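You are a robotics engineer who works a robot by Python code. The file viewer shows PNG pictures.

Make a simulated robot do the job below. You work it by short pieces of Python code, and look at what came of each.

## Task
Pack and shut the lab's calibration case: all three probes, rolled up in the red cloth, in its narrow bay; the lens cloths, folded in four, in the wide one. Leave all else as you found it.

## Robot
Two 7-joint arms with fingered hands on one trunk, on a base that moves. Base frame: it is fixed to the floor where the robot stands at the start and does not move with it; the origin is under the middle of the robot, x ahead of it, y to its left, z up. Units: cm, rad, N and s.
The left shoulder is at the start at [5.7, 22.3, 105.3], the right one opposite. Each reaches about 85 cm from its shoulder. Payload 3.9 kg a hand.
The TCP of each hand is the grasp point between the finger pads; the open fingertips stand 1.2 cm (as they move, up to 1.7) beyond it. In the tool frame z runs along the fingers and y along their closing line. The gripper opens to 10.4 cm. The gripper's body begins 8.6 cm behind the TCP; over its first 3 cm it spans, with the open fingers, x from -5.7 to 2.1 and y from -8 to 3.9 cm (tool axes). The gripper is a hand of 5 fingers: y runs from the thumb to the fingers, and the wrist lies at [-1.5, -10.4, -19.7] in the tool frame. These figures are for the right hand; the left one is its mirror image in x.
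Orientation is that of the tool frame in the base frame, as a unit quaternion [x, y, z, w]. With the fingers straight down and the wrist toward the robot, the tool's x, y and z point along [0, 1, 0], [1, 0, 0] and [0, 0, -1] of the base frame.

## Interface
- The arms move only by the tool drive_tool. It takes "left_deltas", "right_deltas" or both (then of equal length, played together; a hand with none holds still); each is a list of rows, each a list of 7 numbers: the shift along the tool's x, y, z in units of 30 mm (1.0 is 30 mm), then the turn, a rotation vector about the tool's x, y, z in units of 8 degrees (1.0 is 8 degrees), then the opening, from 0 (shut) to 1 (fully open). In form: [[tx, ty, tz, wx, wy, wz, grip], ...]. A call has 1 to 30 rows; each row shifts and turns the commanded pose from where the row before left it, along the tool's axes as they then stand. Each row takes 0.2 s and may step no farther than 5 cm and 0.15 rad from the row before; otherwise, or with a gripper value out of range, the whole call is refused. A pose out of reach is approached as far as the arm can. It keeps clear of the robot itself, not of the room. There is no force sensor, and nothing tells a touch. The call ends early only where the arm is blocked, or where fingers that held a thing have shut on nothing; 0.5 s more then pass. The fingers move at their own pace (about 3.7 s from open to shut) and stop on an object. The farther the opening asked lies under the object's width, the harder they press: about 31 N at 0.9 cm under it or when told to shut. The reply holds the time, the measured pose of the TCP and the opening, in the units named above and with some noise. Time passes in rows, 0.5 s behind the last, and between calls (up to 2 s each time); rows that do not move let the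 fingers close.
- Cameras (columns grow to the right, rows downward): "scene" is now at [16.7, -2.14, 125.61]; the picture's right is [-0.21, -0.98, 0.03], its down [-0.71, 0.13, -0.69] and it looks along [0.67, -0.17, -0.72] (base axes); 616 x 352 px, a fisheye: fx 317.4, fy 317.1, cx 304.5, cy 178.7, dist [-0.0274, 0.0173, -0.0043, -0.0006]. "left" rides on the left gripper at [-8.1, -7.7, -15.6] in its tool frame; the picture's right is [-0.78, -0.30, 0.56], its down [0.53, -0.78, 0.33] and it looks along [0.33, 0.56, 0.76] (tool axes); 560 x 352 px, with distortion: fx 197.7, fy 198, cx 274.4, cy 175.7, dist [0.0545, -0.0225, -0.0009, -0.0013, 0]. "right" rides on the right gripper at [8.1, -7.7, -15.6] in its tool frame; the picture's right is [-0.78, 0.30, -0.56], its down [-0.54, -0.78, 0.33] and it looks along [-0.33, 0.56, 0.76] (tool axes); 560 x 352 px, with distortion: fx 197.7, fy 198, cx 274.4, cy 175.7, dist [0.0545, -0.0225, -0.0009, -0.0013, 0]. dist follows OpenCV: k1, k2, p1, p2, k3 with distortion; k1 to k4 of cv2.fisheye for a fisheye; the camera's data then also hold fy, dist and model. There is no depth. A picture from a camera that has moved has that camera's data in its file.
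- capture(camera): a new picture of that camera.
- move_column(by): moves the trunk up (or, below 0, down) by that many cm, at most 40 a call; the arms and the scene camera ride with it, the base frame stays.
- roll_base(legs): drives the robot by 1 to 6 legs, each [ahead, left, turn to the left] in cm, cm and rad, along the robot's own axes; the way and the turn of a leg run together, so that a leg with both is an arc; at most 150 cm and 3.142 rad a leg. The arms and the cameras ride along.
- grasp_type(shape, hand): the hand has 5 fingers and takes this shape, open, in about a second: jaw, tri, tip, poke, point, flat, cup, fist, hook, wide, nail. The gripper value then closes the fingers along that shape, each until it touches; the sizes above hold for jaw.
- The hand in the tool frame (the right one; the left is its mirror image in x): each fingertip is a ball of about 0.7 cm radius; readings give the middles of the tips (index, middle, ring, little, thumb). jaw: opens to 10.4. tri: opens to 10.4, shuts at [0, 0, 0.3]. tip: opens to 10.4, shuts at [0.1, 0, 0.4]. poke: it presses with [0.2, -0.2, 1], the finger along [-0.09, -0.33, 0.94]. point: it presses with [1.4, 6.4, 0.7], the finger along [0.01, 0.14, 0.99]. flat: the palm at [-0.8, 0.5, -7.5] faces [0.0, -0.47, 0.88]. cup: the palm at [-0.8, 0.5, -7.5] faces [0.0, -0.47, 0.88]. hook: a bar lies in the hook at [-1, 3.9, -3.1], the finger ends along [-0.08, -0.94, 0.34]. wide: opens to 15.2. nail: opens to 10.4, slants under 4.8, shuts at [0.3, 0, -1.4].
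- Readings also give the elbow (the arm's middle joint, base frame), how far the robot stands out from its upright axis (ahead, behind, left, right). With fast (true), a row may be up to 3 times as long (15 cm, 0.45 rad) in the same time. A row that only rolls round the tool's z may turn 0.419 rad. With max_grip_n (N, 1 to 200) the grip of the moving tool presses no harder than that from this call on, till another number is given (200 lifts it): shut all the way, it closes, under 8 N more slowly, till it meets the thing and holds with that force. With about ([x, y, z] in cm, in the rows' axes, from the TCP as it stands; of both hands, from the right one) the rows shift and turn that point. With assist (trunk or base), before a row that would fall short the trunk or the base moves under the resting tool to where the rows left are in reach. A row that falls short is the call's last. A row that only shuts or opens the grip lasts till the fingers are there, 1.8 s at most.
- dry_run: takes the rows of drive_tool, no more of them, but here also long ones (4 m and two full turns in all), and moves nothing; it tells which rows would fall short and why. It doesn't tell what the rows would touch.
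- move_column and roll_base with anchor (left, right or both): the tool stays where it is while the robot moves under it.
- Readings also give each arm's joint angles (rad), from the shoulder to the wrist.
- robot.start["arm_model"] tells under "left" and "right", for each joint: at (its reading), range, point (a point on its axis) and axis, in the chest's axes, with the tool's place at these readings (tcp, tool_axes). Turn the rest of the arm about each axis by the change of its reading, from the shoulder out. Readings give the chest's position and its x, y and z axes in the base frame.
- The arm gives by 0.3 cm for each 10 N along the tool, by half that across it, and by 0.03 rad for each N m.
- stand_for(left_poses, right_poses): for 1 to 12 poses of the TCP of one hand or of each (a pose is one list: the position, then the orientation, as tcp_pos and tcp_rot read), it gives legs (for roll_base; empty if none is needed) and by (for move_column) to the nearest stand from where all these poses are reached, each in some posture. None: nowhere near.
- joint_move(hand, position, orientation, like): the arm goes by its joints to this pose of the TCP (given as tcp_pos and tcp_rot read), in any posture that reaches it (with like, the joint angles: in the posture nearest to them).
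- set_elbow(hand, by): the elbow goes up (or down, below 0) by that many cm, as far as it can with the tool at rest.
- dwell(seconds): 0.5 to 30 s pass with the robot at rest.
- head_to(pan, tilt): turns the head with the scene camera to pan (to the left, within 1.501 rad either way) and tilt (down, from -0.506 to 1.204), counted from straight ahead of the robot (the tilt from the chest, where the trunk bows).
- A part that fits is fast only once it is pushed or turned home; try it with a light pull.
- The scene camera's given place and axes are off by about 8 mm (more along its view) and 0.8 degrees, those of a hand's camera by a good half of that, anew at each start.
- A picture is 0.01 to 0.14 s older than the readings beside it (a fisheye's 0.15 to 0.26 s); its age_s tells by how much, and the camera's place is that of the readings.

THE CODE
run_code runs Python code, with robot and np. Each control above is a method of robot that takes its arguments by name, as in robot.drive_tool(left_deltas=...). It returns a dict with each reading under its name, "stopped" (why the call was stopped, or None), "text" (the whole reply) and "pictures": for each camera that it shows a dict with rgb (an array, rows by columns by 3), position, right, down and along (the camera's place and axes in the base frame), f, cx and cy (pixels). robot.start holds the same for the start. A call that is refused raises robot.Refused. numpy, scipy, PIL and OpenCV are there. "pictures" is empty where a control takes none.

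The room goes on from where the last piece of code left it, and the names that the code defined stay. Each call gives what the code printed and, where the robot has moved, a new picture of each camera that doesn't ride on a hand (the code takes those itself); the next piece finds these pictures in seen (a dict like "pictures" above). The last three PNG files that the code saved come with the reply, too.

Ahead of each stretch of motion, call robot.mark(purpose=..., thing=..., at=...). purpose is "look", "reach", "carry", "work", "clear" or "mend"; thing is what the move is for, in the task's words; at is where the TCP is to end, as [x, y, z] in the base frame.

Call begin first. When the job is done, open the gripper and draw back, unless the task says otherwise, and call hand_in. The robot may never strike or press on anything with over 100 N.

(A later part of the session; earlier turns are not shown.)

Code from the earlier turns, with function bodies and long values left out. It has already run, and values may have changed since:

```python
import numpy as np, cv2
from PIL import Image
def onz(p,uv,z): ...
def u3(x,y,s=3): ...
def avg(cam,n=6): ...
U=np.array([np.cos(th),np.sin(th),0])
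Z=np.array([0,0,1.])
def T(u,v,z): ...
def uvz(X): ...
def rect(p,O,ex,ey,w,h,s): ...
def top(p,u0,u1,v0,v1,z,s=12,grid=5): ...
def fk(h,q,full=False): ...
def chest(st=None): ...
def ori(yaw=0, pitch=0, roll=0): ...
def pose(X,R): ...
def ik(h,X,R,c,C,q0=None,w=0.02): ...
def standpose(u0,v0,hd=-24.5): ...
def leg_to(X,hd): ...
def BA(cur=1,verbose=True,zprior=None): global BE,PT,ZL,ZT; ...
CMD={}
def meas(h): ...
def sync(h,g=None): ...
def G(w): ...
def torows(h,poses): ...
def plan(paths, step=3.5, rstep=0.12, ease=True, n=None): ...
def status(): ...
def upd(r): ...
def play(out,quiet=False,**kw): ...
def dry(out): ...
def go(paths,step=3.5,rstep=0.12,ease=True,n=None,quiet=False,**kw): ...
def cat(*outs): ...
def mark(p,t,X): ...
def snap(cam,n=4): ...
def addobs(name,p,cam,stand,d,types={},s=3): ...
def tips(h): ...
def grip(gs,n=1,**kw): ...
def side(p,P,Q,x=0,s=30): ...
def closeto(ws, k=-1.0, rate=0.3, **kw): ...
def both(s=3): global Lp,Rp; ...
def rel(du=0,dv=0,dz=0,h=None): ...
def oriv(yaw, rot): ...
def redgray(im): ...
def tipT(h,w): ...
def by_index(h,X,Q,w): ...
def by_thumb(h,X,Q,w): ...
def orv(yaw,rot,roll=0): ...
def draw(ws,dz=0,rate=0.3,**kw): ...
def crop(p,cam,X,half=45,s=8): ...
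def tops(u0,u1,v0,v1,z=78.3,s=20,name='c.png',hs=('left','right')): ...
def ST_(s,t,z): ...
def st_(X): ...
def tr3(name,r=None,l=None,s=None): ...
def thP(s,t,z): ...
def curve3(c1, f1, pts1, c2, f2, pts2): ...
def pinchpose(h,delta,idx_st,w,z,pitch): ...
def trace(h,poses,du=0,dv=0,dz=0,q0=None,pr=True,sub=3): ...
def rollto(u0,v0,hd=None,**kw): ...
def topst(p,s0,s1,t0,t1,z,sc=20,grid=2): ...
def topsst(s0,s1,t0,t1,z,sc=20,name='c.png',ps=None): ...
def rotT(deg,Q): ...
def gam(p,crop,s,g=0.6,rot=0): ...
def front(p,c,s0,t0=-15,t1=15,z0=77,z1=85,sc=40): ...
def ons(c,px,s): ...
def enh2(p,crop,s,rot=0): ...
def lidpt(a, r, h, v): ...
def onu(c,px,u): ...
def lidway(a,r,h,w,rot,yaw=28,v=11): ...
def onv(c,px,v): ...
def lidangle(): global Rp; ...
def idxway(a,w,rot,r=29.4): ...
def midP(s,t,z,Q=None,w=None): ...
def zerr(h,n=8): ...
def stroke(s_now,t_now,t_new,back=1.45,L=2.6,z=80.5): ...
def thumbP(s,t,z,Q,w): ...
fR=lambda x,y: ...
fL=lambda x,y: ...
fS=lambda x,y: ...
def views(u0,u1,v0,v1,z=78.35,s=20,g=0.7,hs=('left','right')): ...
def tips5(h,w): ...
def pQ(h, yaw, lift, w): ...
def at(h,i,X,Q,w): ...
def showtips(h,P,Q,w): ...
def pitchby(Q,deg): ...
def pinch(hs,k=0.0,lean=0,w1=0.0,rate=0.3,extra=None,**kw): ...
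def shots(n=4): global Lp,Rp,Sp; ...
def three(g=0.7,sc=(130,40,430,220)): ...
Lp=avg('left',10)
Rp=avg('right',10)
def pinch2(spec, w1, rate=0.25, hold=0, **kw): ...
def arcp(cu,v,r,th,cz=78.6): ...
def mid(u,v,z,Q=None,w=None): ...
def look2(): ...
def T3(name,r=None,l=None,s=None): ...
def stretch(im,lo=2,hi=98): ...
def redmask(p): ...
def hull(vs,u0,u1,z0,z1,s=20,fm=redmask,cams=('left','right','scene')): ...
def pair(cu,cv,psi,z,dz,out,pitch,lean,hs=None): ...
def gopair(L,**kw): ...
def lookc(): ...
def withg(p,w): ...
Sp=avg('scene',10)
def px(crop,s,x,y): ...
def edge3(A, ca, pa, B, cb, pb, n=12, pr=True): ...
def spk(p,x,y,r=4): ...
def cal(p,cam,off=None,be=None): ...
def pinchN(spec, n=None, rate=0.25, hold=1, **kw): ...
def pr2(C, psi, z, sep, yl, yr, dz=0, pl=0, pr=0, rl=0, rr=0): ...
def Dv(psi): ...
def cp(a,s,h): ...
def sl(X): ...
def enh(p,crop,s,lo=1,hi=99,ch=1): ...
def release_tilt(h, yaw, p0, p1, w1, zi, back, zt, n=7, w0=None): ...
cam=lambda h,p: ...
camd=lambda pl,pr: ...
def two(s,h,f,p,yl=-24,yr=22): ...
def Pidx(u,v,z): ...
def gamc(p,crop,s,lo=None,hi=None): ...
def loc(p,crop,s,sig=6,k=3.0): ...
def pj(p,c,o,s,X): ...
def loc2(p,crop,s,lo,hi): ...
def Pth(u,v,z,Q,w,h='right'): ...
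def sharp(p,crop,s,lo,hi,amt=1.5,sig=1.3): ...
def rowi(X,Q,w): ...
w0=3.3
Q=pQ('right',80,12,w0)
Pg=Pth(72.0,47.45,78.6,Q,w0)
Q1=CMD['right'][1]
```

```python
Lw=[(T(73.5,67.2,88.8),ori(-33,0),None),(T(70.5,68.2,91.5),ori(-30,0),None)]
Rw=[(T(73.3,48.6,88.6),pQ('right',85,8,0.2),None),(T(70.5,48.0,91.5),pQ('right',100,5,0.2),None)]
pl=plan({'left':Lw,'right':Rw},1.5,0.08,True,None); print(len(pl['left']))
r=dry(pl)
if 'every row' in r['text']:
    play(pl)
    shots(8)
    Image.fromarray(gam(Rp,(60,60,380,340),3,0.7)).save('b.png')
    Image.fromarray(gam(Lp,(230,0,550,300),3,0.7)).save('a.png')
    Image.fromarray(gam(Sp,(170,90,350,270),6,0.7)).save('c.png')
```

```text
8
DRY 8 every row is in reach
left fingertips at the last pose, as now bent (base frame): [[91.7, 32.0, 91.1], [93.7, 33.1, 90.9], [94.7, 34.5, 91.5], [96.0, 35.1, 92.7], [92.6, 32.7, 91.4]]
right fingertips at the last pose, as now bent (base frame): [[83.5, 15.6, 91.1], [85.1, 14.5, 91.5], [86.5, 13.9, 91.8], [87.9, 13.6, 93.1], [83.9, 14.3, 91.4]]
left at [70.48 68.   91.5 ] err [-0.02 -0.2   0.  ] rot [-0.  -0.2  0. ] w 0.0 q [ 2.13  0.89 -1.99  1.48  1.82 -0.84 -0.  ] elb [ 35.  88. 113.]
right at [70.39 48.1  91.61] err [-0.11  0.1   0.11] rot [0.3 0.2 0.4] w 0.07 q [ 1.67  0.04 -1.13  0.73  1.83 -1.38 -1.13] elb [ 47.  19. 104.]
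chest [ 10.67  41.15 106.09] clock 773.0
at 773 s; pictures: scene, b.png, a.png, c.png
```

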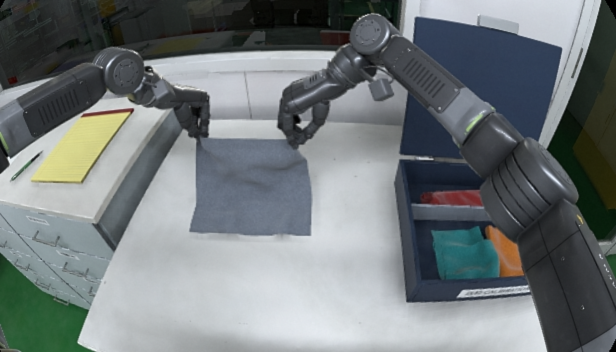

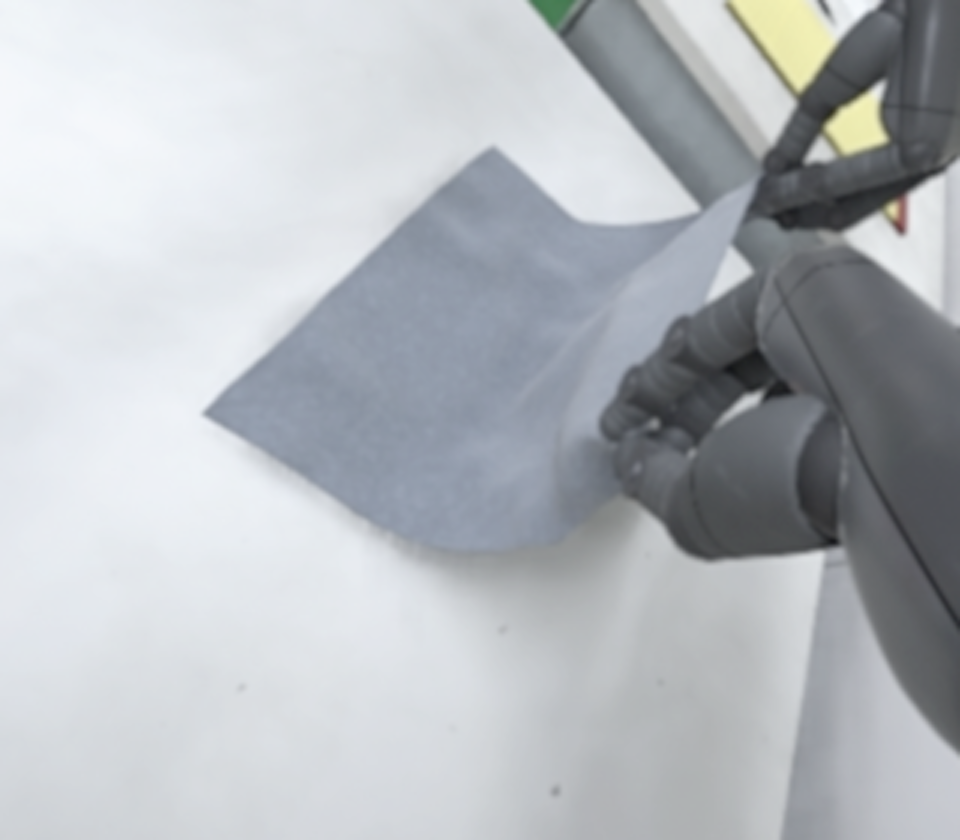

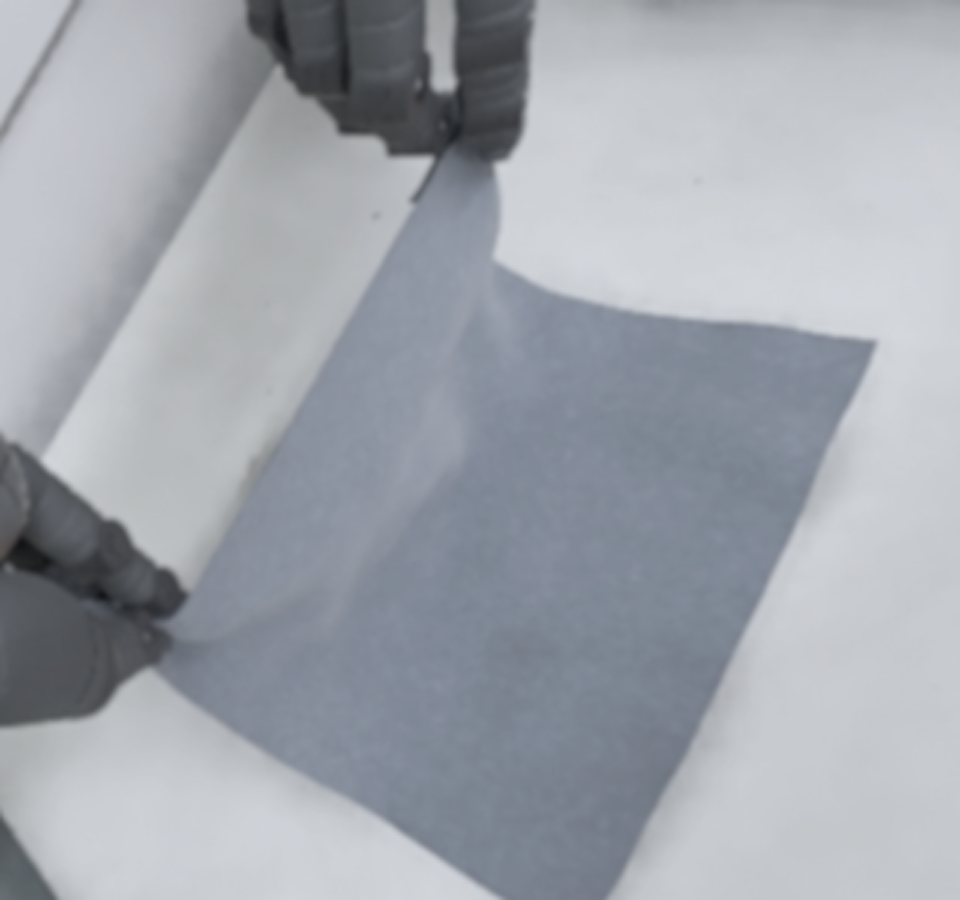

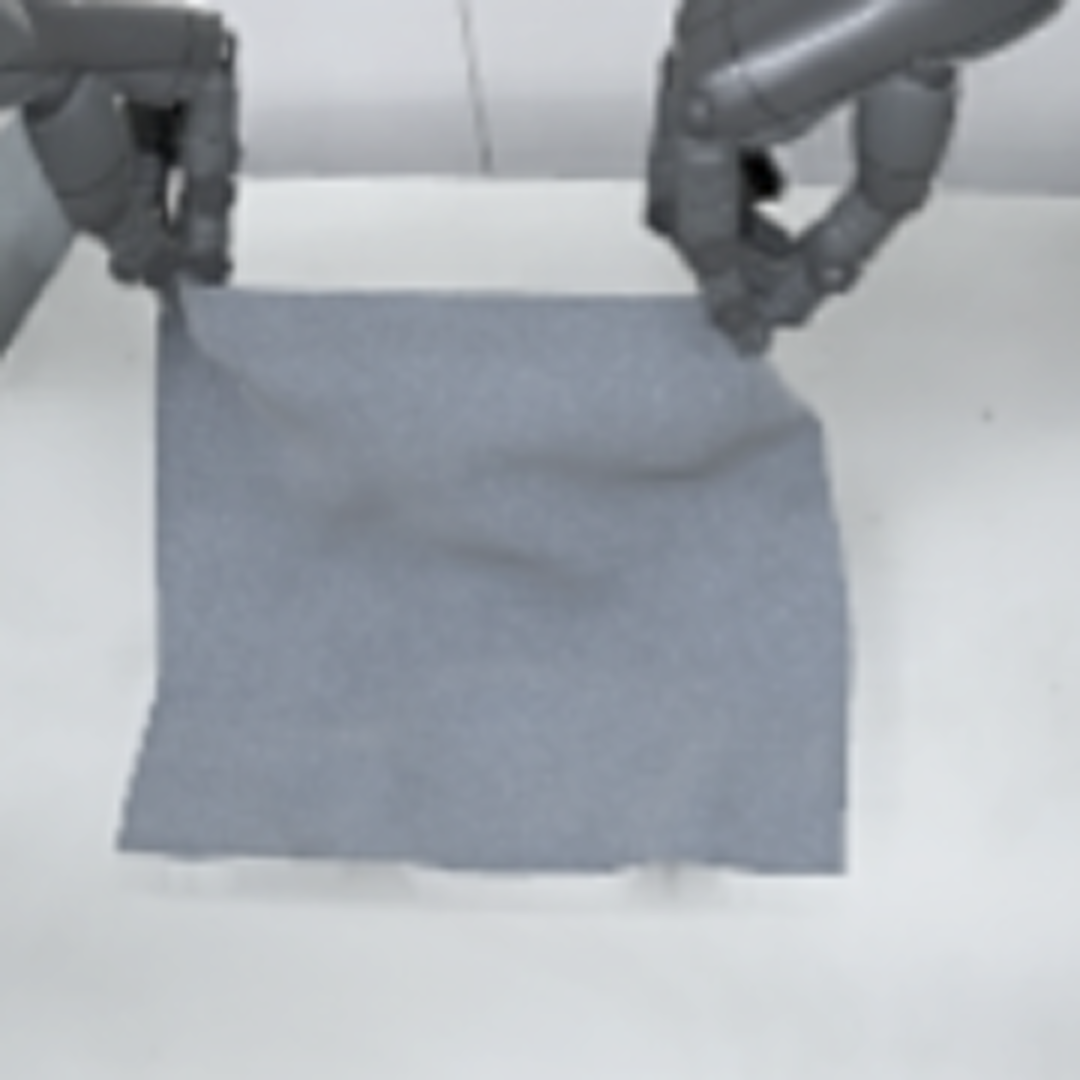

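```python
Ro=(60,60);Lo=(230,0);So=(170,90)
B_=T3('B',r=px(Ro,3,494,146),s=px(So,6,118,850))
print(uvz(onz(cal(Rp,'right'),px(Ro,3,494,146),78.4)),uvz(onz(cal(Sp,'scene'),px(So,6,118,850),78.4)))
D_=T3('D',r=px(Ro,3,203,413),l=px(Lo,3,877,341),s=px(So,6,845,873))
T3('kink',r=px(Ro,3,560,541),l=px(Lo,3,497,215),s=px(So,6,820,420))
Image.fromarray(gamc(Lp,(340,20,420,100),11,20,200)).save('a.png')
Image.fromarray(gamc(Rp,(235,170,315,250),11,20,200)).save('b.png')
Image.fromarray(gamc(Sp,(270,115,330,175),14,20,200)).save('c.png')
```

```text
B [58.03 69.85 77.92] [0.4, 0.4]
[58.13 69.4  78.4 ] [57.63 69.5  78.4 ]
D [59.36 45.69 78.12] [2.6, 3.1, 0.7]
kink [71.55 47.2  85.71] [6.7, 7.6, 1.3]
at 773 s; pictures: a.png, b.png, c.png
```

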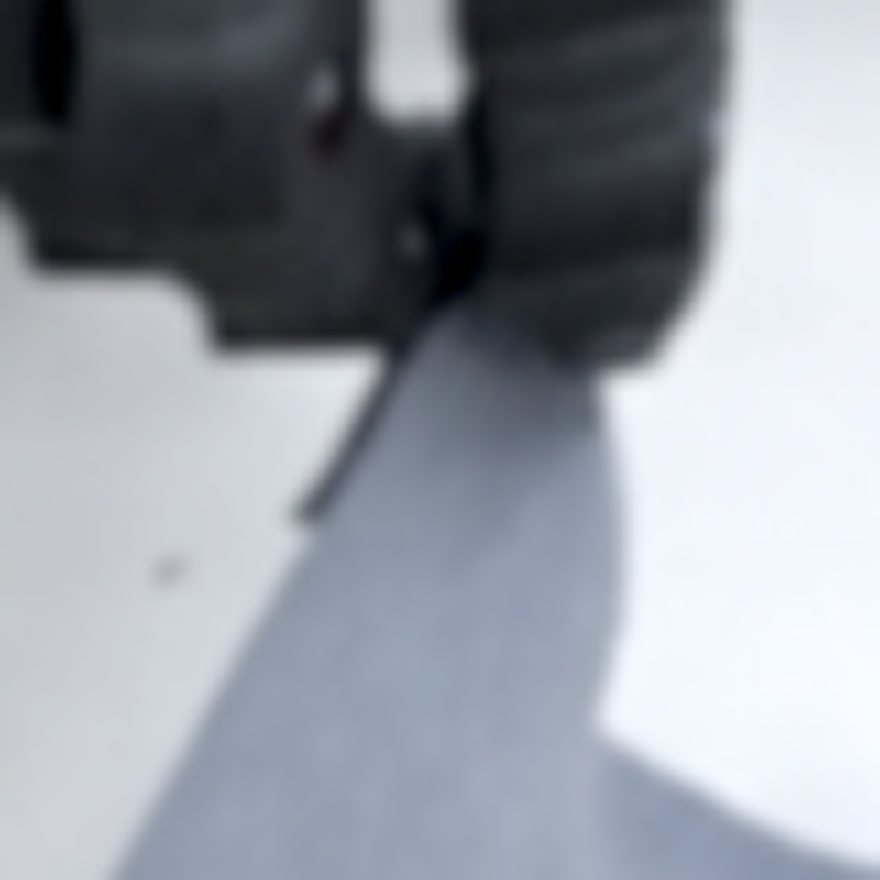

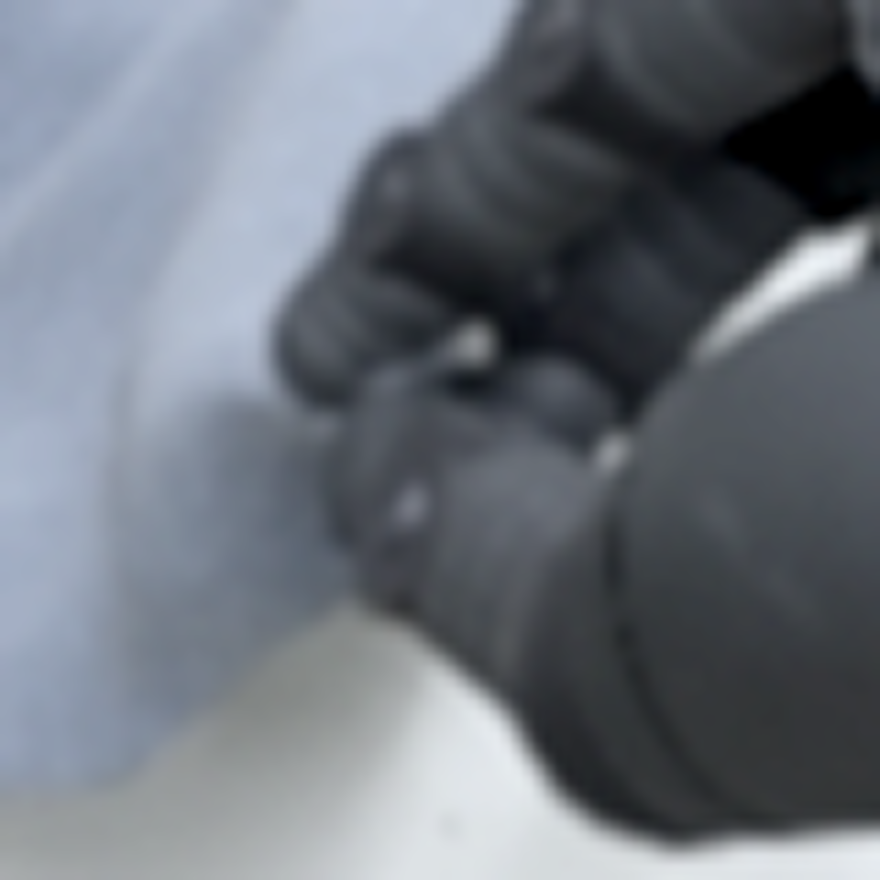

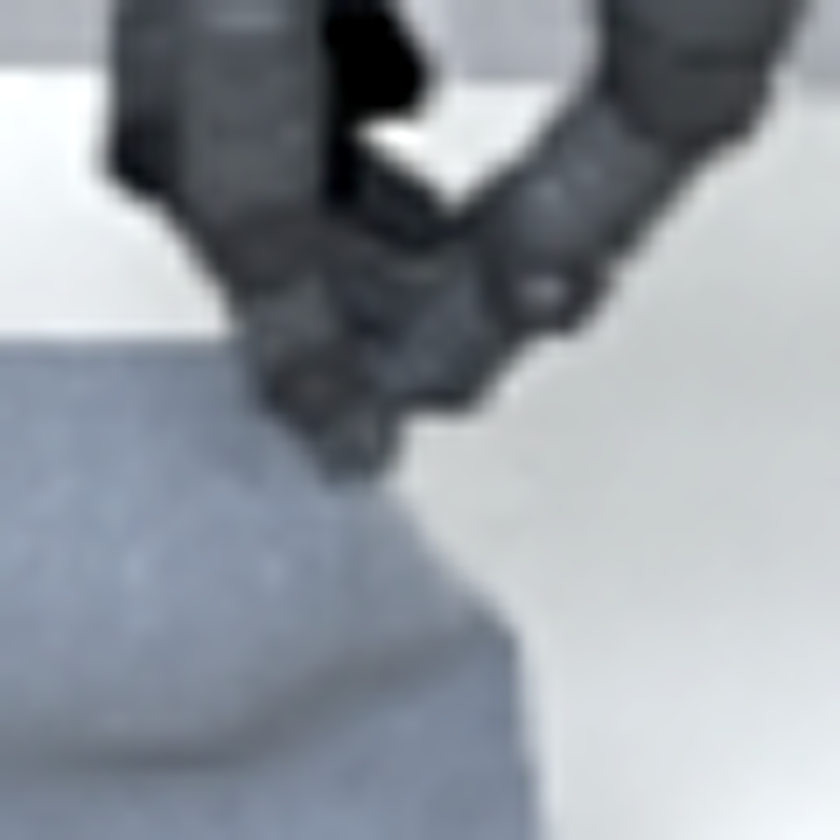

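```python
Lw=[(T(70.3,67.7,96),ori(-28,0),None),(T(70,67.6,102.3),ori(-25,0),None)]
Rw=[(T(70.3,48.2,96),pQ('right',98,5,0.2),None),(T(70,48.2,102.3),pQ('right',95,5,0.2),None)]
pl=plan({'left':Lw,'right':Rw},1.8,0.08,True,None); print(len(pl['left']))
r=dry(pl)
if 'every row' in r['text']:
    play(pl)
    shots(8)
    Image.fromarray(gam(Rp,(60,60,380,340),3,0.7)).save('b.png')
    Image.fromarray(gam(Lp,(230,0,550,300),3,0.7)).save('a.png')
    Image.fromarray(gam(Sp,(160,60,340,240),6,0.7)).save('c.png')
```

```text
8
DRY 8 every row is in reach
left fingertips at the last pose, as now bent (base frame): [[91.1, 31.6, 101.9], [93.0, 32.9, 101.7], [93.8, 34.3, 102.3], [95.0, 35.1, 103.5], [91.9, 32.4, 102.2]]
right fingertips at the last pose, as now bent (base frame): [[83.2, 16.2, 101.9], [84.7, 14.9, 102.3], [86.1, 14.1, 102.6], [87.5, 13.7, 103.9], [83.7, 14.9, 102.4]]
left at [ 69.99  67.57 102.34] err [-0.01 -0.03  0.04] rot [ 0.2 -0.  -0. ] w 0.0 q [ 2.32  0.83 -1.96  1.41  1.88 -1.06  0.1 ] elb [ 34.  86. 118.]
right at [ 69.89  48.11 102.32] err [-0.11 -0.09  0.02] rot [-0.1  0.2 -0.1] w 0.07 q [ 1.86  0.02 -1.11  0.7   1.86 -1.45 -0.95] elb [ 47.  20. 110.]
chest [ 10.7   41.14 105.97] clock 775.2
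at 776 s; pictures: scene, b.png, a.png, c.png
```

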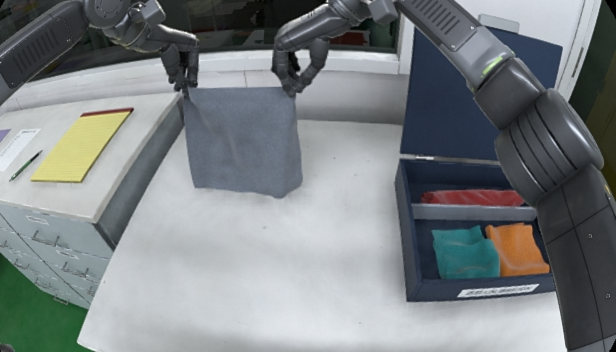

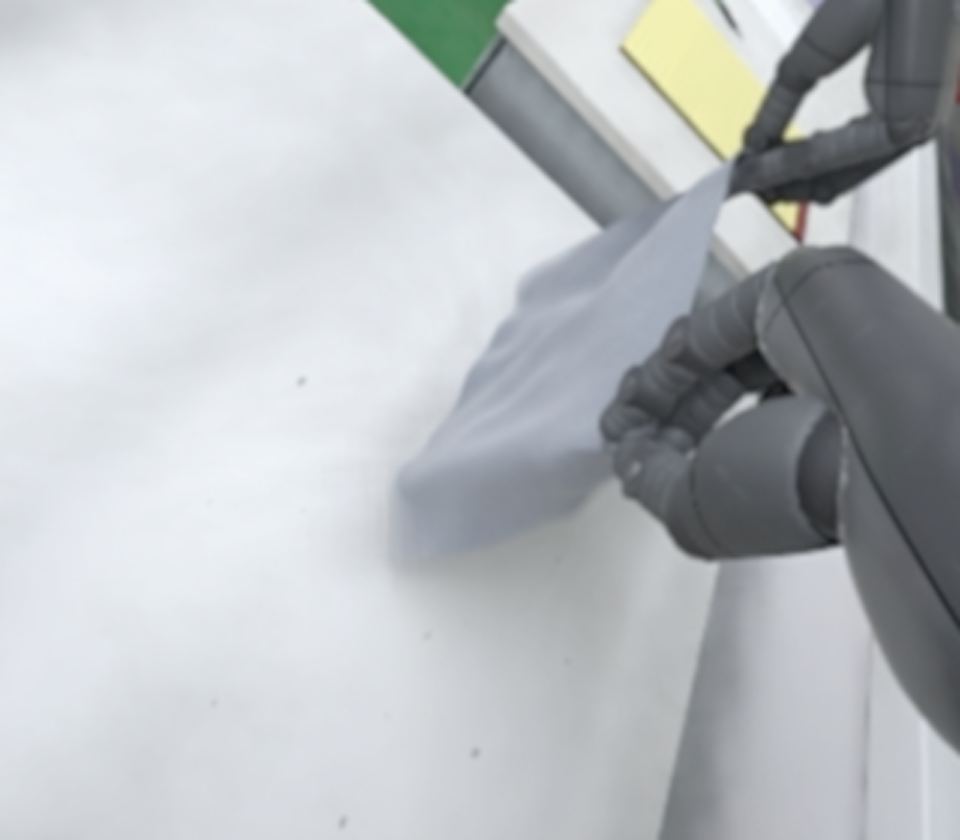

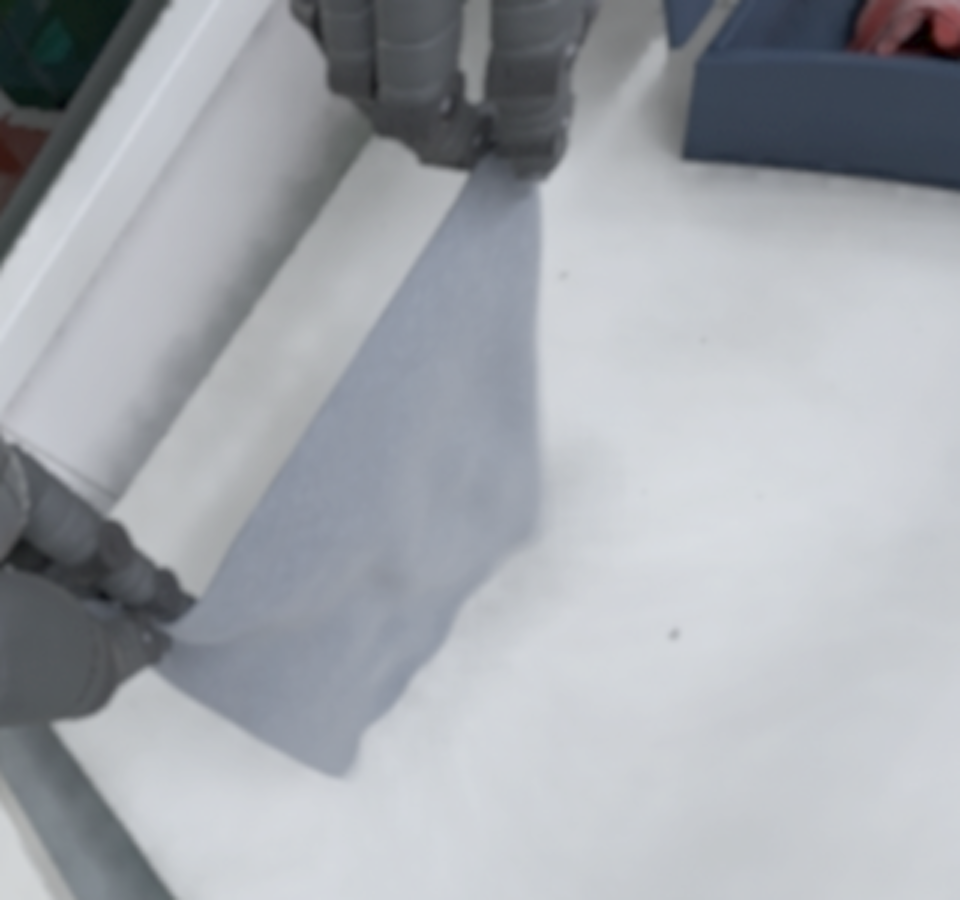

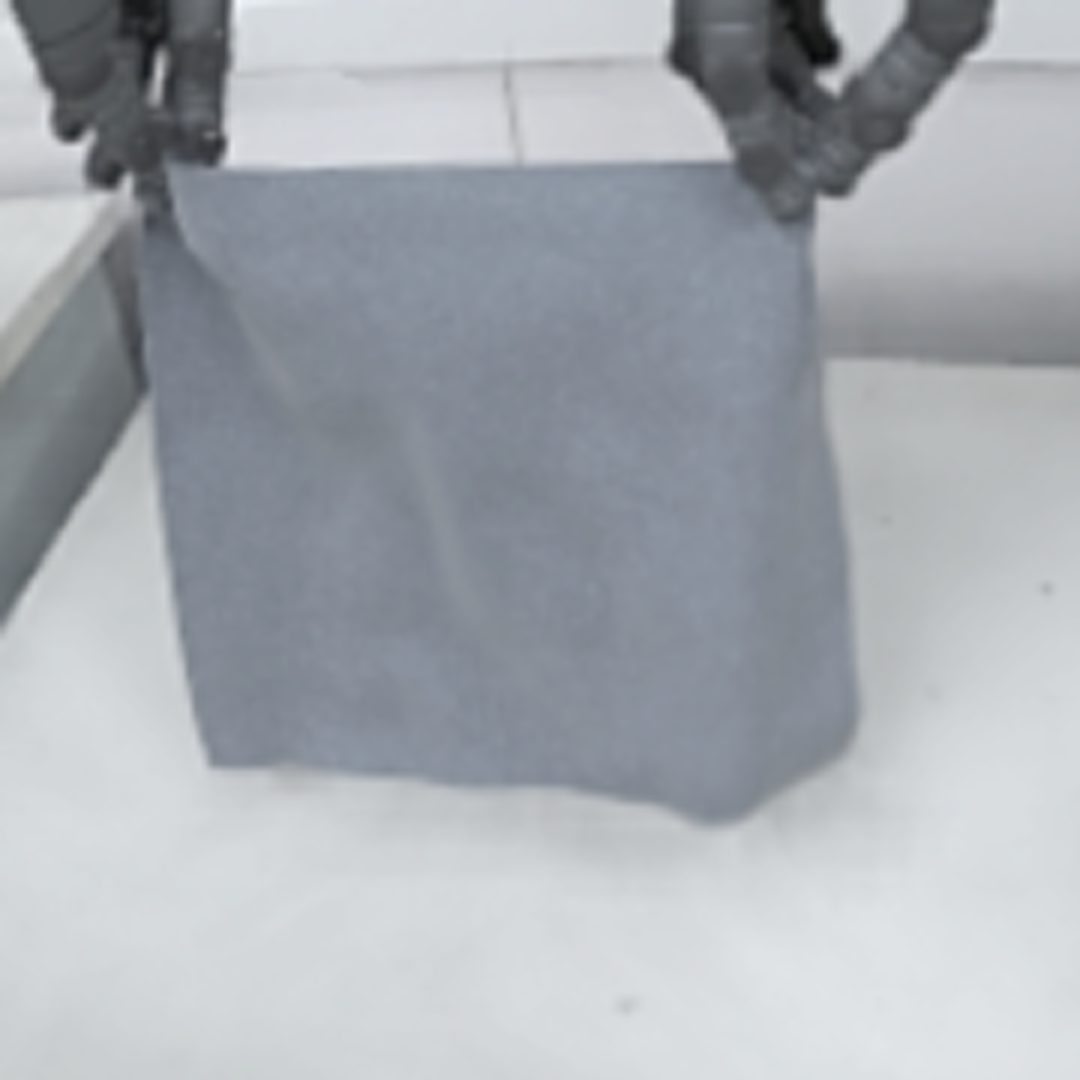

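```python
uz=[(67,100.7),(63,98.7),(58.5,95.5),(54.3,92.2),(51,89.6)]
Lw=[(T(u,67.6,z),ori(-25,0),None) for u,z in uz]
Rw=[(T(u,48.2,z),pQ('right',95-i*2,5,0.2),None) for i,(u,z) in enumerate(uz)]
pl=plan({'left':Lw,'right':Rw},1.7,0.08,True,None); print(len(pl['left']))
r=dry(pl)
if 'every row' in r['text']:
    play(pl)
    shots(8)
    Image.fromarray(gam(Rp,(60,60,380,340),3,0.7)).save('b.png')
    Image.fromarray(gam(Lp,(230,0,550,300),3,0.7)).save('a.png')
    Image.fromarray(gam(Sp,(130,90,350,290),5,0.7)).save('c.png')
```

```text
17
DRY 17 every row is in reach
left fingertips at the last pose, as now bent (base frame): [[73.8, 39.4, 89.1], [75.7, 40.8, 88.9], [76.6, 42.2, 89.5], [77.8, 42.9, 90.7], [74.7, 40.3, 89.4]]
right fingertips at the last pose, as now bent (base frame): [[66.1, 24.1, 89.2], [67.5, 22.7, 89.6], [68.7, 21.6, 89.9], [70.0, 21.0, 91.2], [66.3, 22.7, 89.7]]
left at [51.04 67.49 89.53] err [ 0.04 -0.11 -0.07] rot [ 0.  0. -0.] w 0.0 q [ 2.4   1.37 -2.14  2.29  1.4  -0.98  0.54] elb [ 21.  95. 110.]
right at [50.9  48.16 89.62] err [-0.1  -0.04  0.02] rot [-0.2  0.2  0.3] w 0.07 q [ 1.6   0.44 -1.32  1.92  1.49 -1.04 -0.08] elb [ 45.   7. 102.]
chest [ 10.55  41.14 105.99] clock 781.5
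at 782 s; pictures: scene, b.png, a.png, c.png
```

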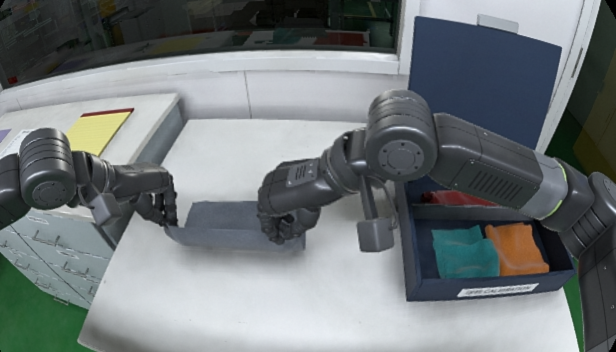

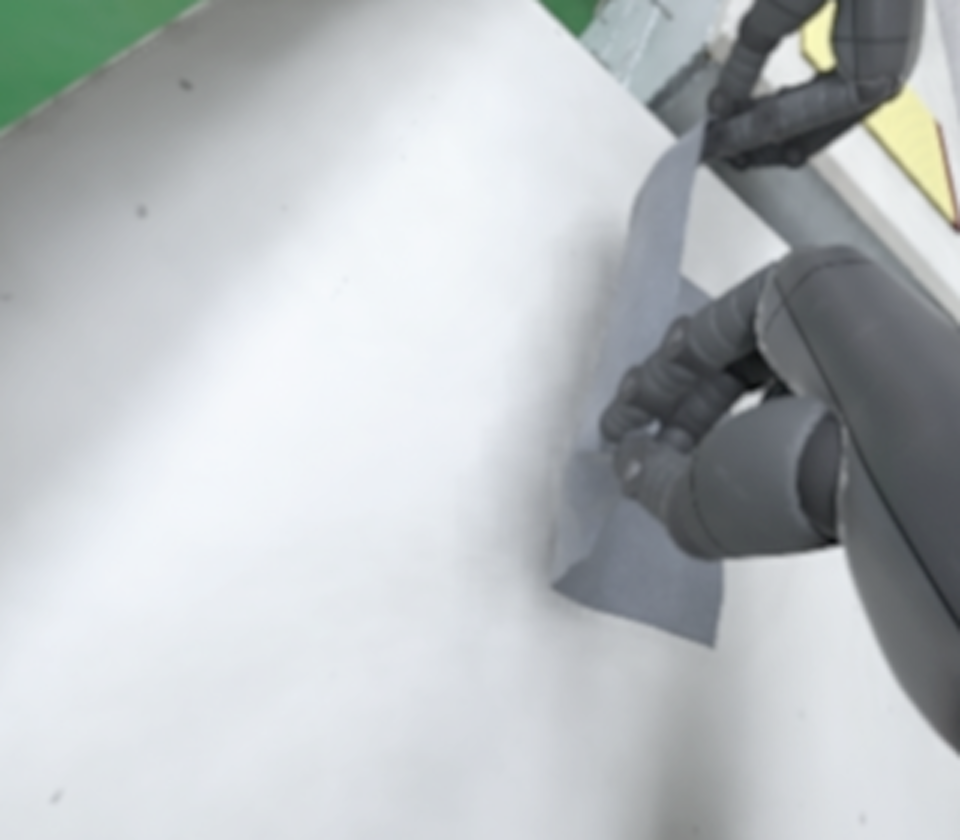

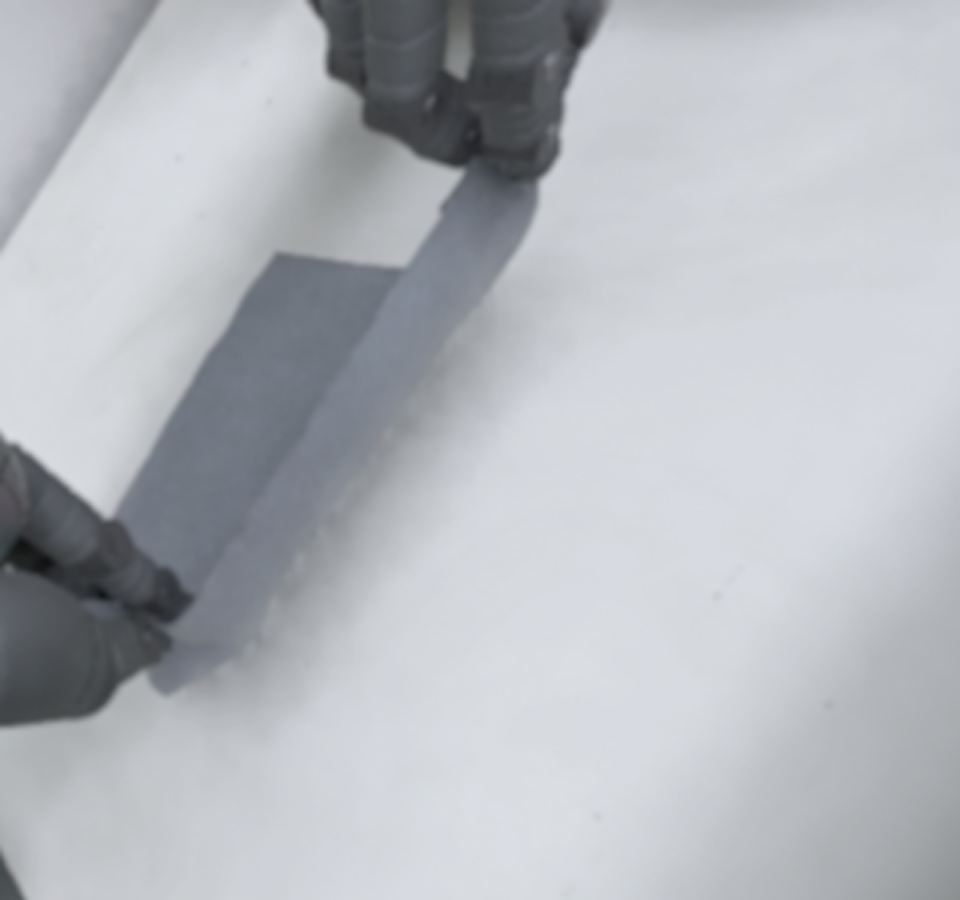

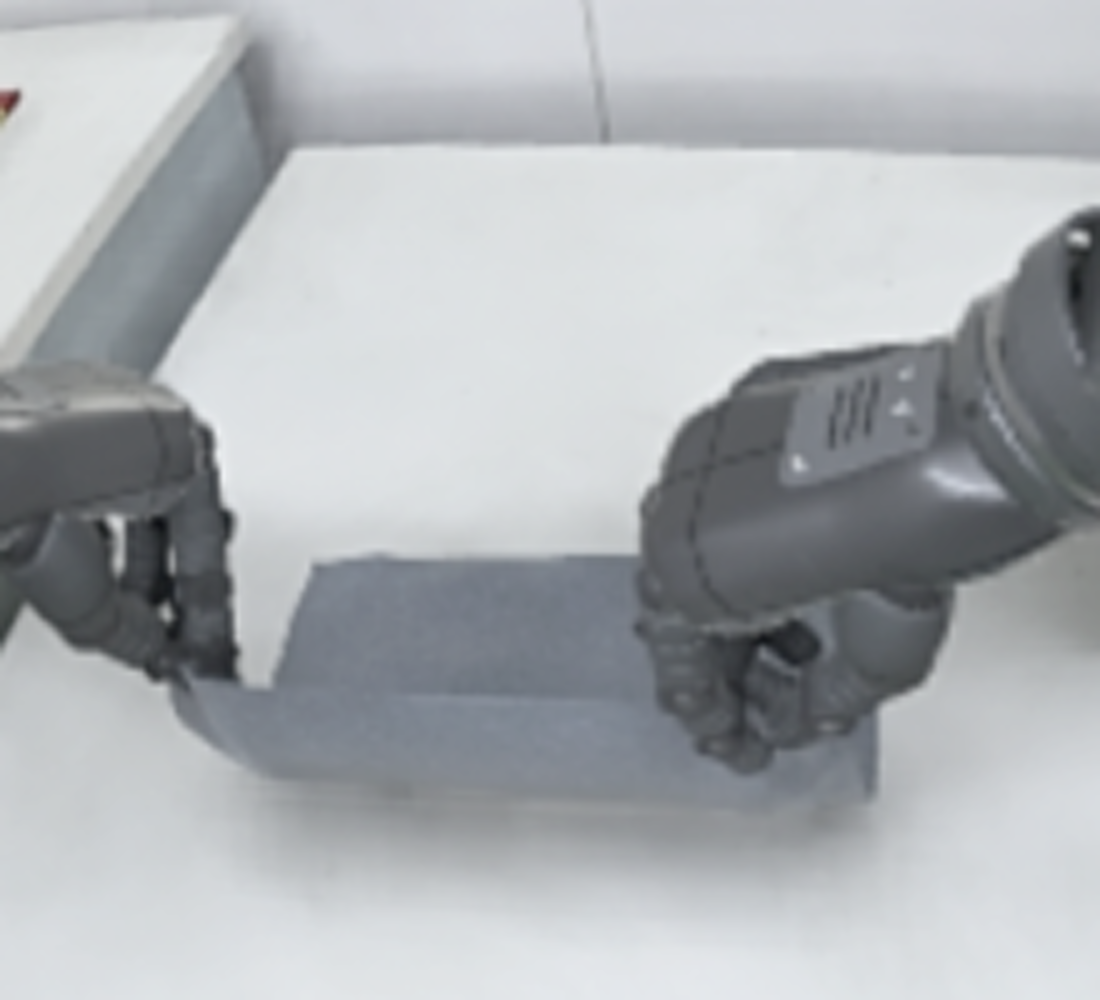

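```python
So=(130,90)
D_=T3('D',r=px(Ro,3,713,648),l=px(Lo,3,277,253))
print('D on table',uvz(onz(cal(Rp,'right'),px(Ro,3,713,648),78.35)).round(2),uvz(onz(cal(Lp,'left'),px(Lo,3,277,253),78.35)).round(2))
print('B',uvz(onz(cal(Sp,'scene'),px(So,5,314,565),78.35)).round(2), 'edge',uvz(onz(cal(Sp,'scene'),px(So,5,600,555),78.35)).round(2),uvz(onz(cal(Lp,'left'),px(Lo,3,120,505),78.35)).round(2))
T3('right low',r=px(Ro,3,552,585),s=px(So,5,872,798))
views(46,72,40,74,78.35,28,0.7)
```

```text
D [66.95 47.12 78.33] [1.0, 0.9]
D on table [67.18 47.15 78.35] [66.7  47.21 78.35]
B [64.93 71.32 78.35] edge [66.53 58.85 78.35] [65.59 65.23 78.35]
right low [55.77 46.63 78.47] [0.9, 0.7]
at 782 s; pictures: a.png, b.png, c.png
```

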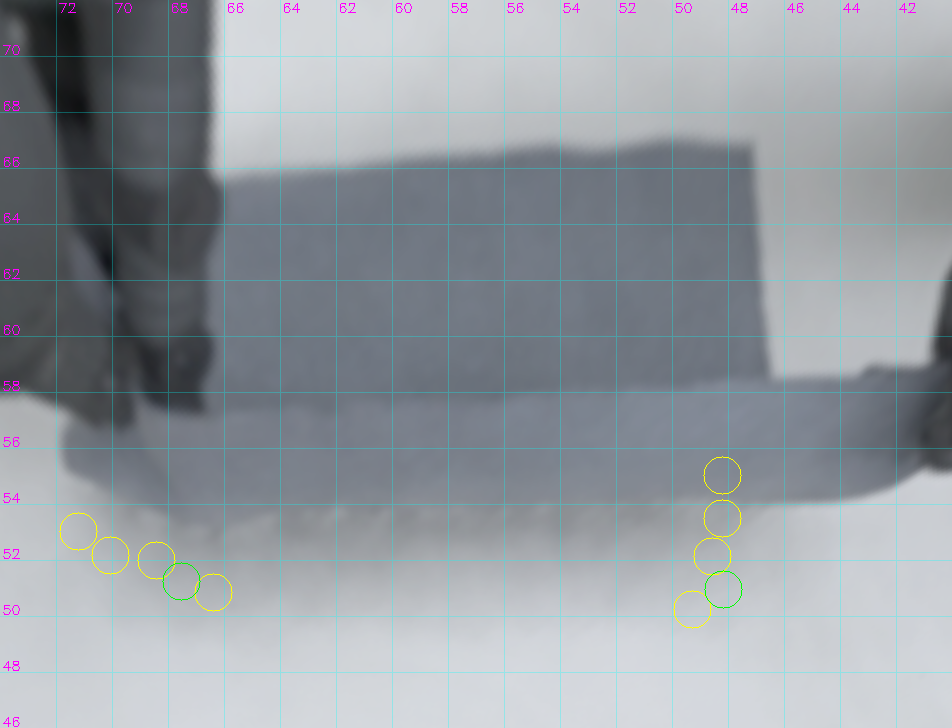

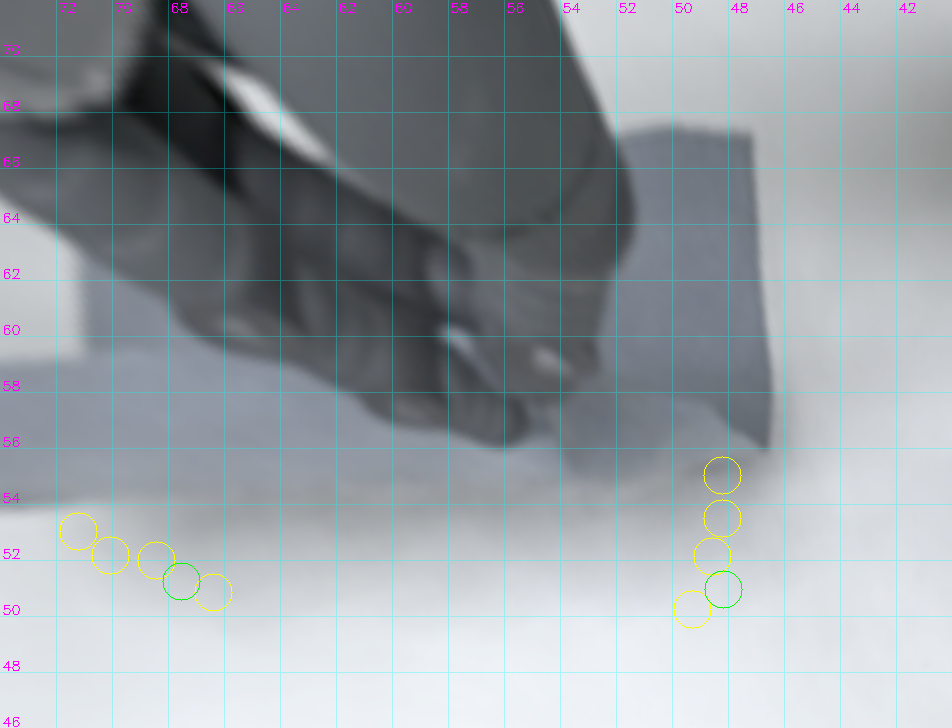

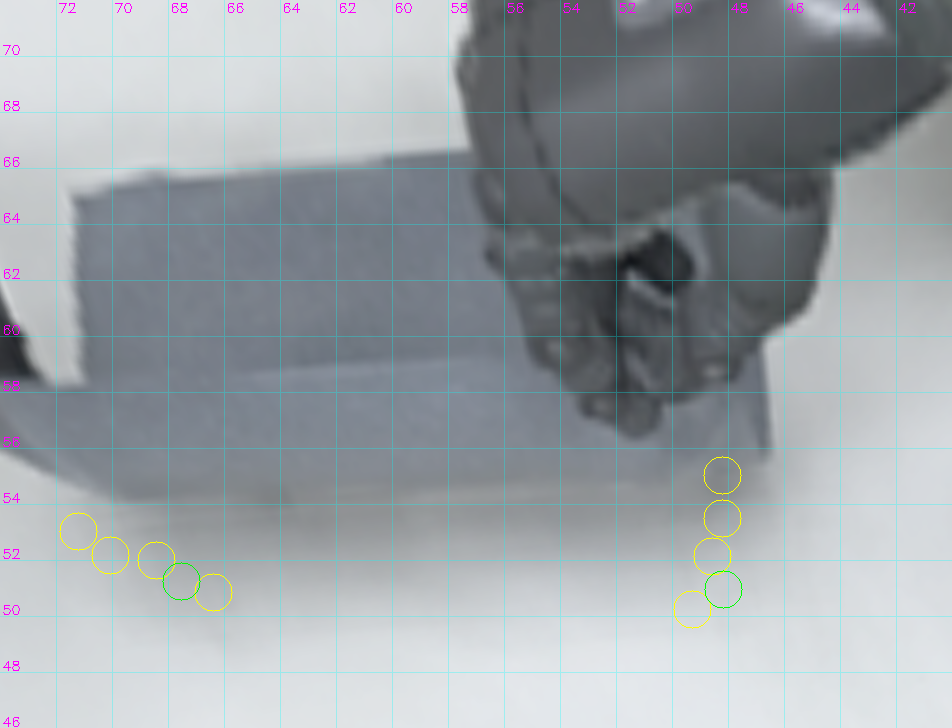

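```python
sh=[(11.5,8.6),(8.5,6.9),(5,5.4),(2.6,4.4),(0.6,3.3)]
vs=[0.0,0.1,0.4,0.75,1.0]
Lw=[(T(63.5-s,67.6+1.2*f,78.3+h),ori(-25+6*f,0),None) for (s,h),f in zip(sh,vs)]
Rw=[(T(65.1-s,48.2+1.2*f,78.3+h),pQ('right',88+i*4,5,0.2),None) for i,((s,h),f) in enumerate(zip(sh,vs))]
Lw[0]=(T(52.3,67.6,86.9),ori(-25,0),None);Rw[0]=(T(53.2,48.2,86.9),Rw[0][1],None)
for a,b in zip(Lw,Rw): print(np.linalg.norm(a[0]-b[0]).round(2),camd(a,b))
pl=plan({'left':Lw,'right':Rw},1.4,0.08,True,None); print(len(pl['left']))
r=dry(pl)
if 'every row' in r['text']:
    play(pl)
    shots(8)
    Image.fromarray(gam(Rp,(60,60,380,340),3,0.7)).save('b.png')
    Image.fromarray(gam(Lp,(230,0,550,300),3,0.7)).save('a.png')
    Image.fromarray(gam(Sp,(150,120,350,280),5,0.7)).save('c.png')
```

```text
19.42 24.3
19.47 24.9
19.47 25.3
19.47 25.5
19.47 25.9
14
DRY 14 every row is in reach
left fingertips at the last pose, as now bent (base frame): [[85.3, 35.5, 81.1], [87.0, 37.1, 80.9], [87.7, 38.6, 81.5], [88.8, 39.5, 82.7], [86.0, 36.5, 81.4]]
right fingertips at the last pose, as now bent (base frame): [[78.5, 19.5, 81.2], [80.2, 18.5, 81.6], [81.7, 17.9, 81.9], [83.1, 17.7, 83.2], [79.1, 18.3, 81.6]]
left at [62.95 68.81 81.58] err [ 0.05  0.01 -0.02] rot [-0.2  0.2 -0.1] w 0.0 q [ 2.08  1.07 -2.14  1.87  1.28 -0.7   0.61] elb [ 30.  91. 110.]
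right at [64.39 49.34 81.61] err [-0.11 -0.06  0.01] rot [-0.   0.2 -0. ] w 0.07 q [ 1.48  0.17 -1.27  1.1   1.81 -1.19 -1.04] elb [46. 15. 98.]
chest [ 10.71  41.17 105.94] clock 784.8
at 785 s; pictures: scene, b.png, a.png, c.png
```

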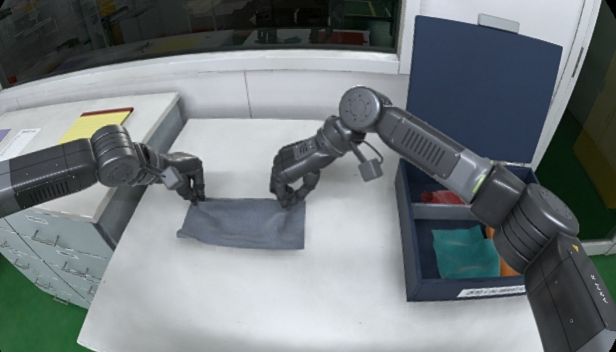

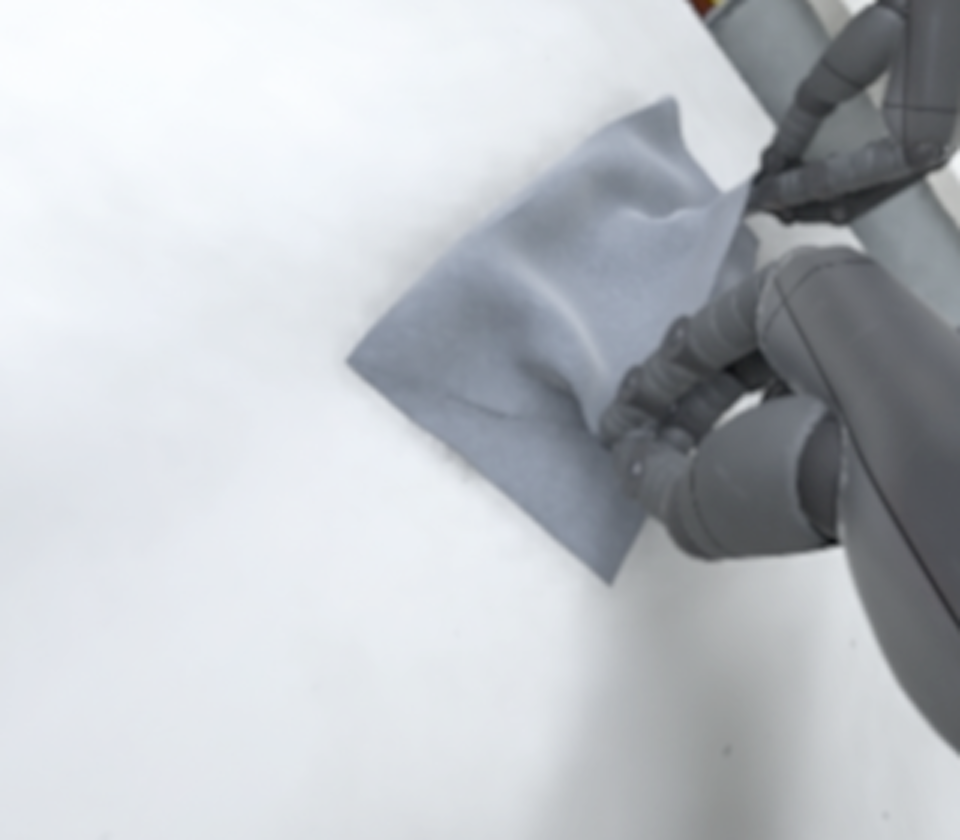

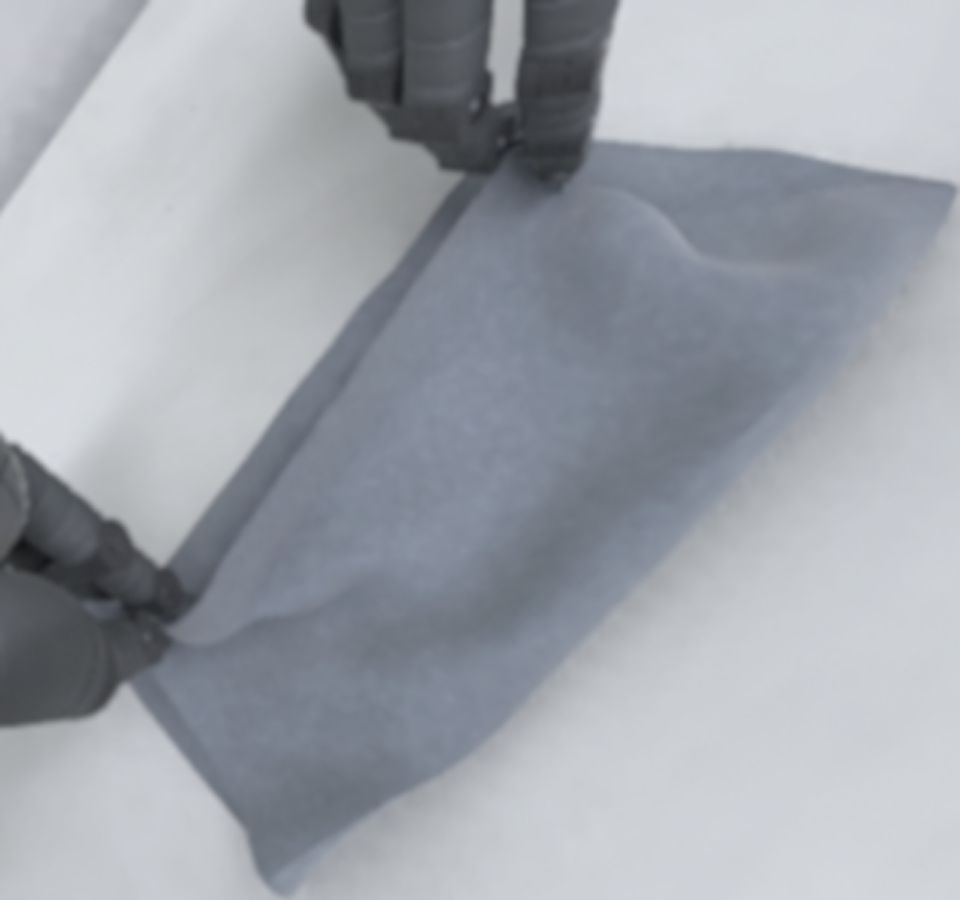

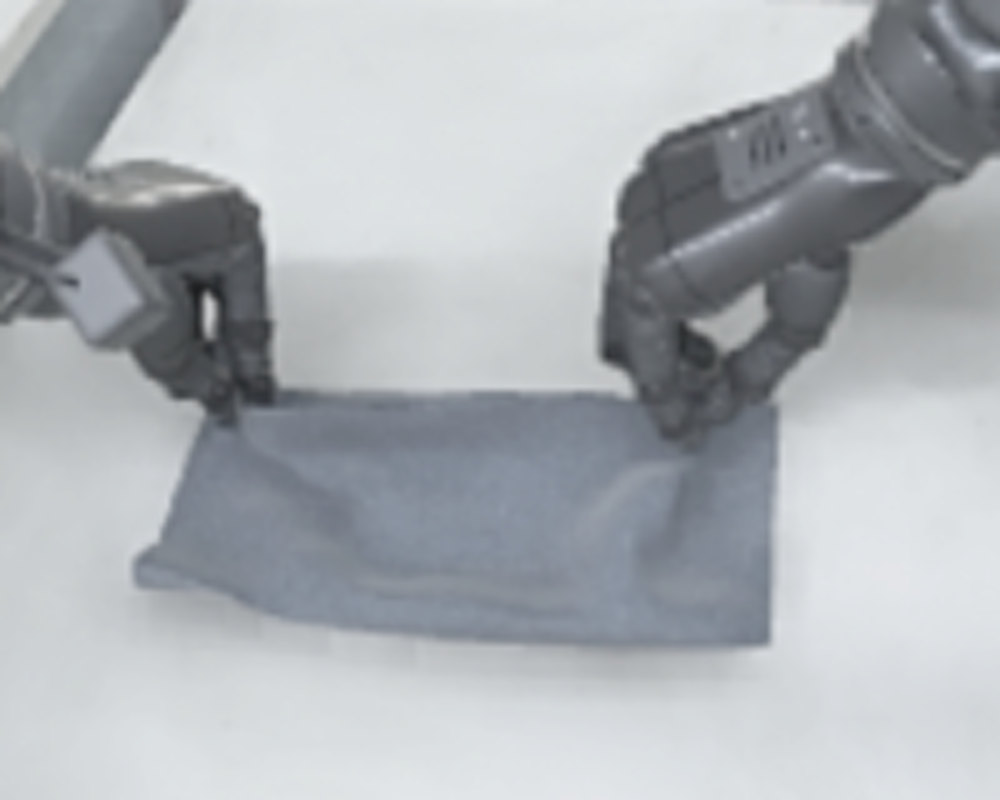

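```python
views(50,72,42,76,78.5,28,0.7)
Ro=(60,60);Lo=(230,0);So=(150,120)
T3('crease L',r=px(Ro,3,672,96),l=px(Lo,3,280,893),s=px(So,5,137,560))
T3('crease R',r=px(Ro,3,345,361),l=px(Lo,3,957,187),s=px(So,5,768,643))
```

```text
crease L [55.93 70.91 79.84] [2.2, 6.1, 0.9]
crease R [55.96 46.66 78.29] [2.8, 4.5, 0.7]
at 785 s; pictures: a.png, b.png, c.png
```

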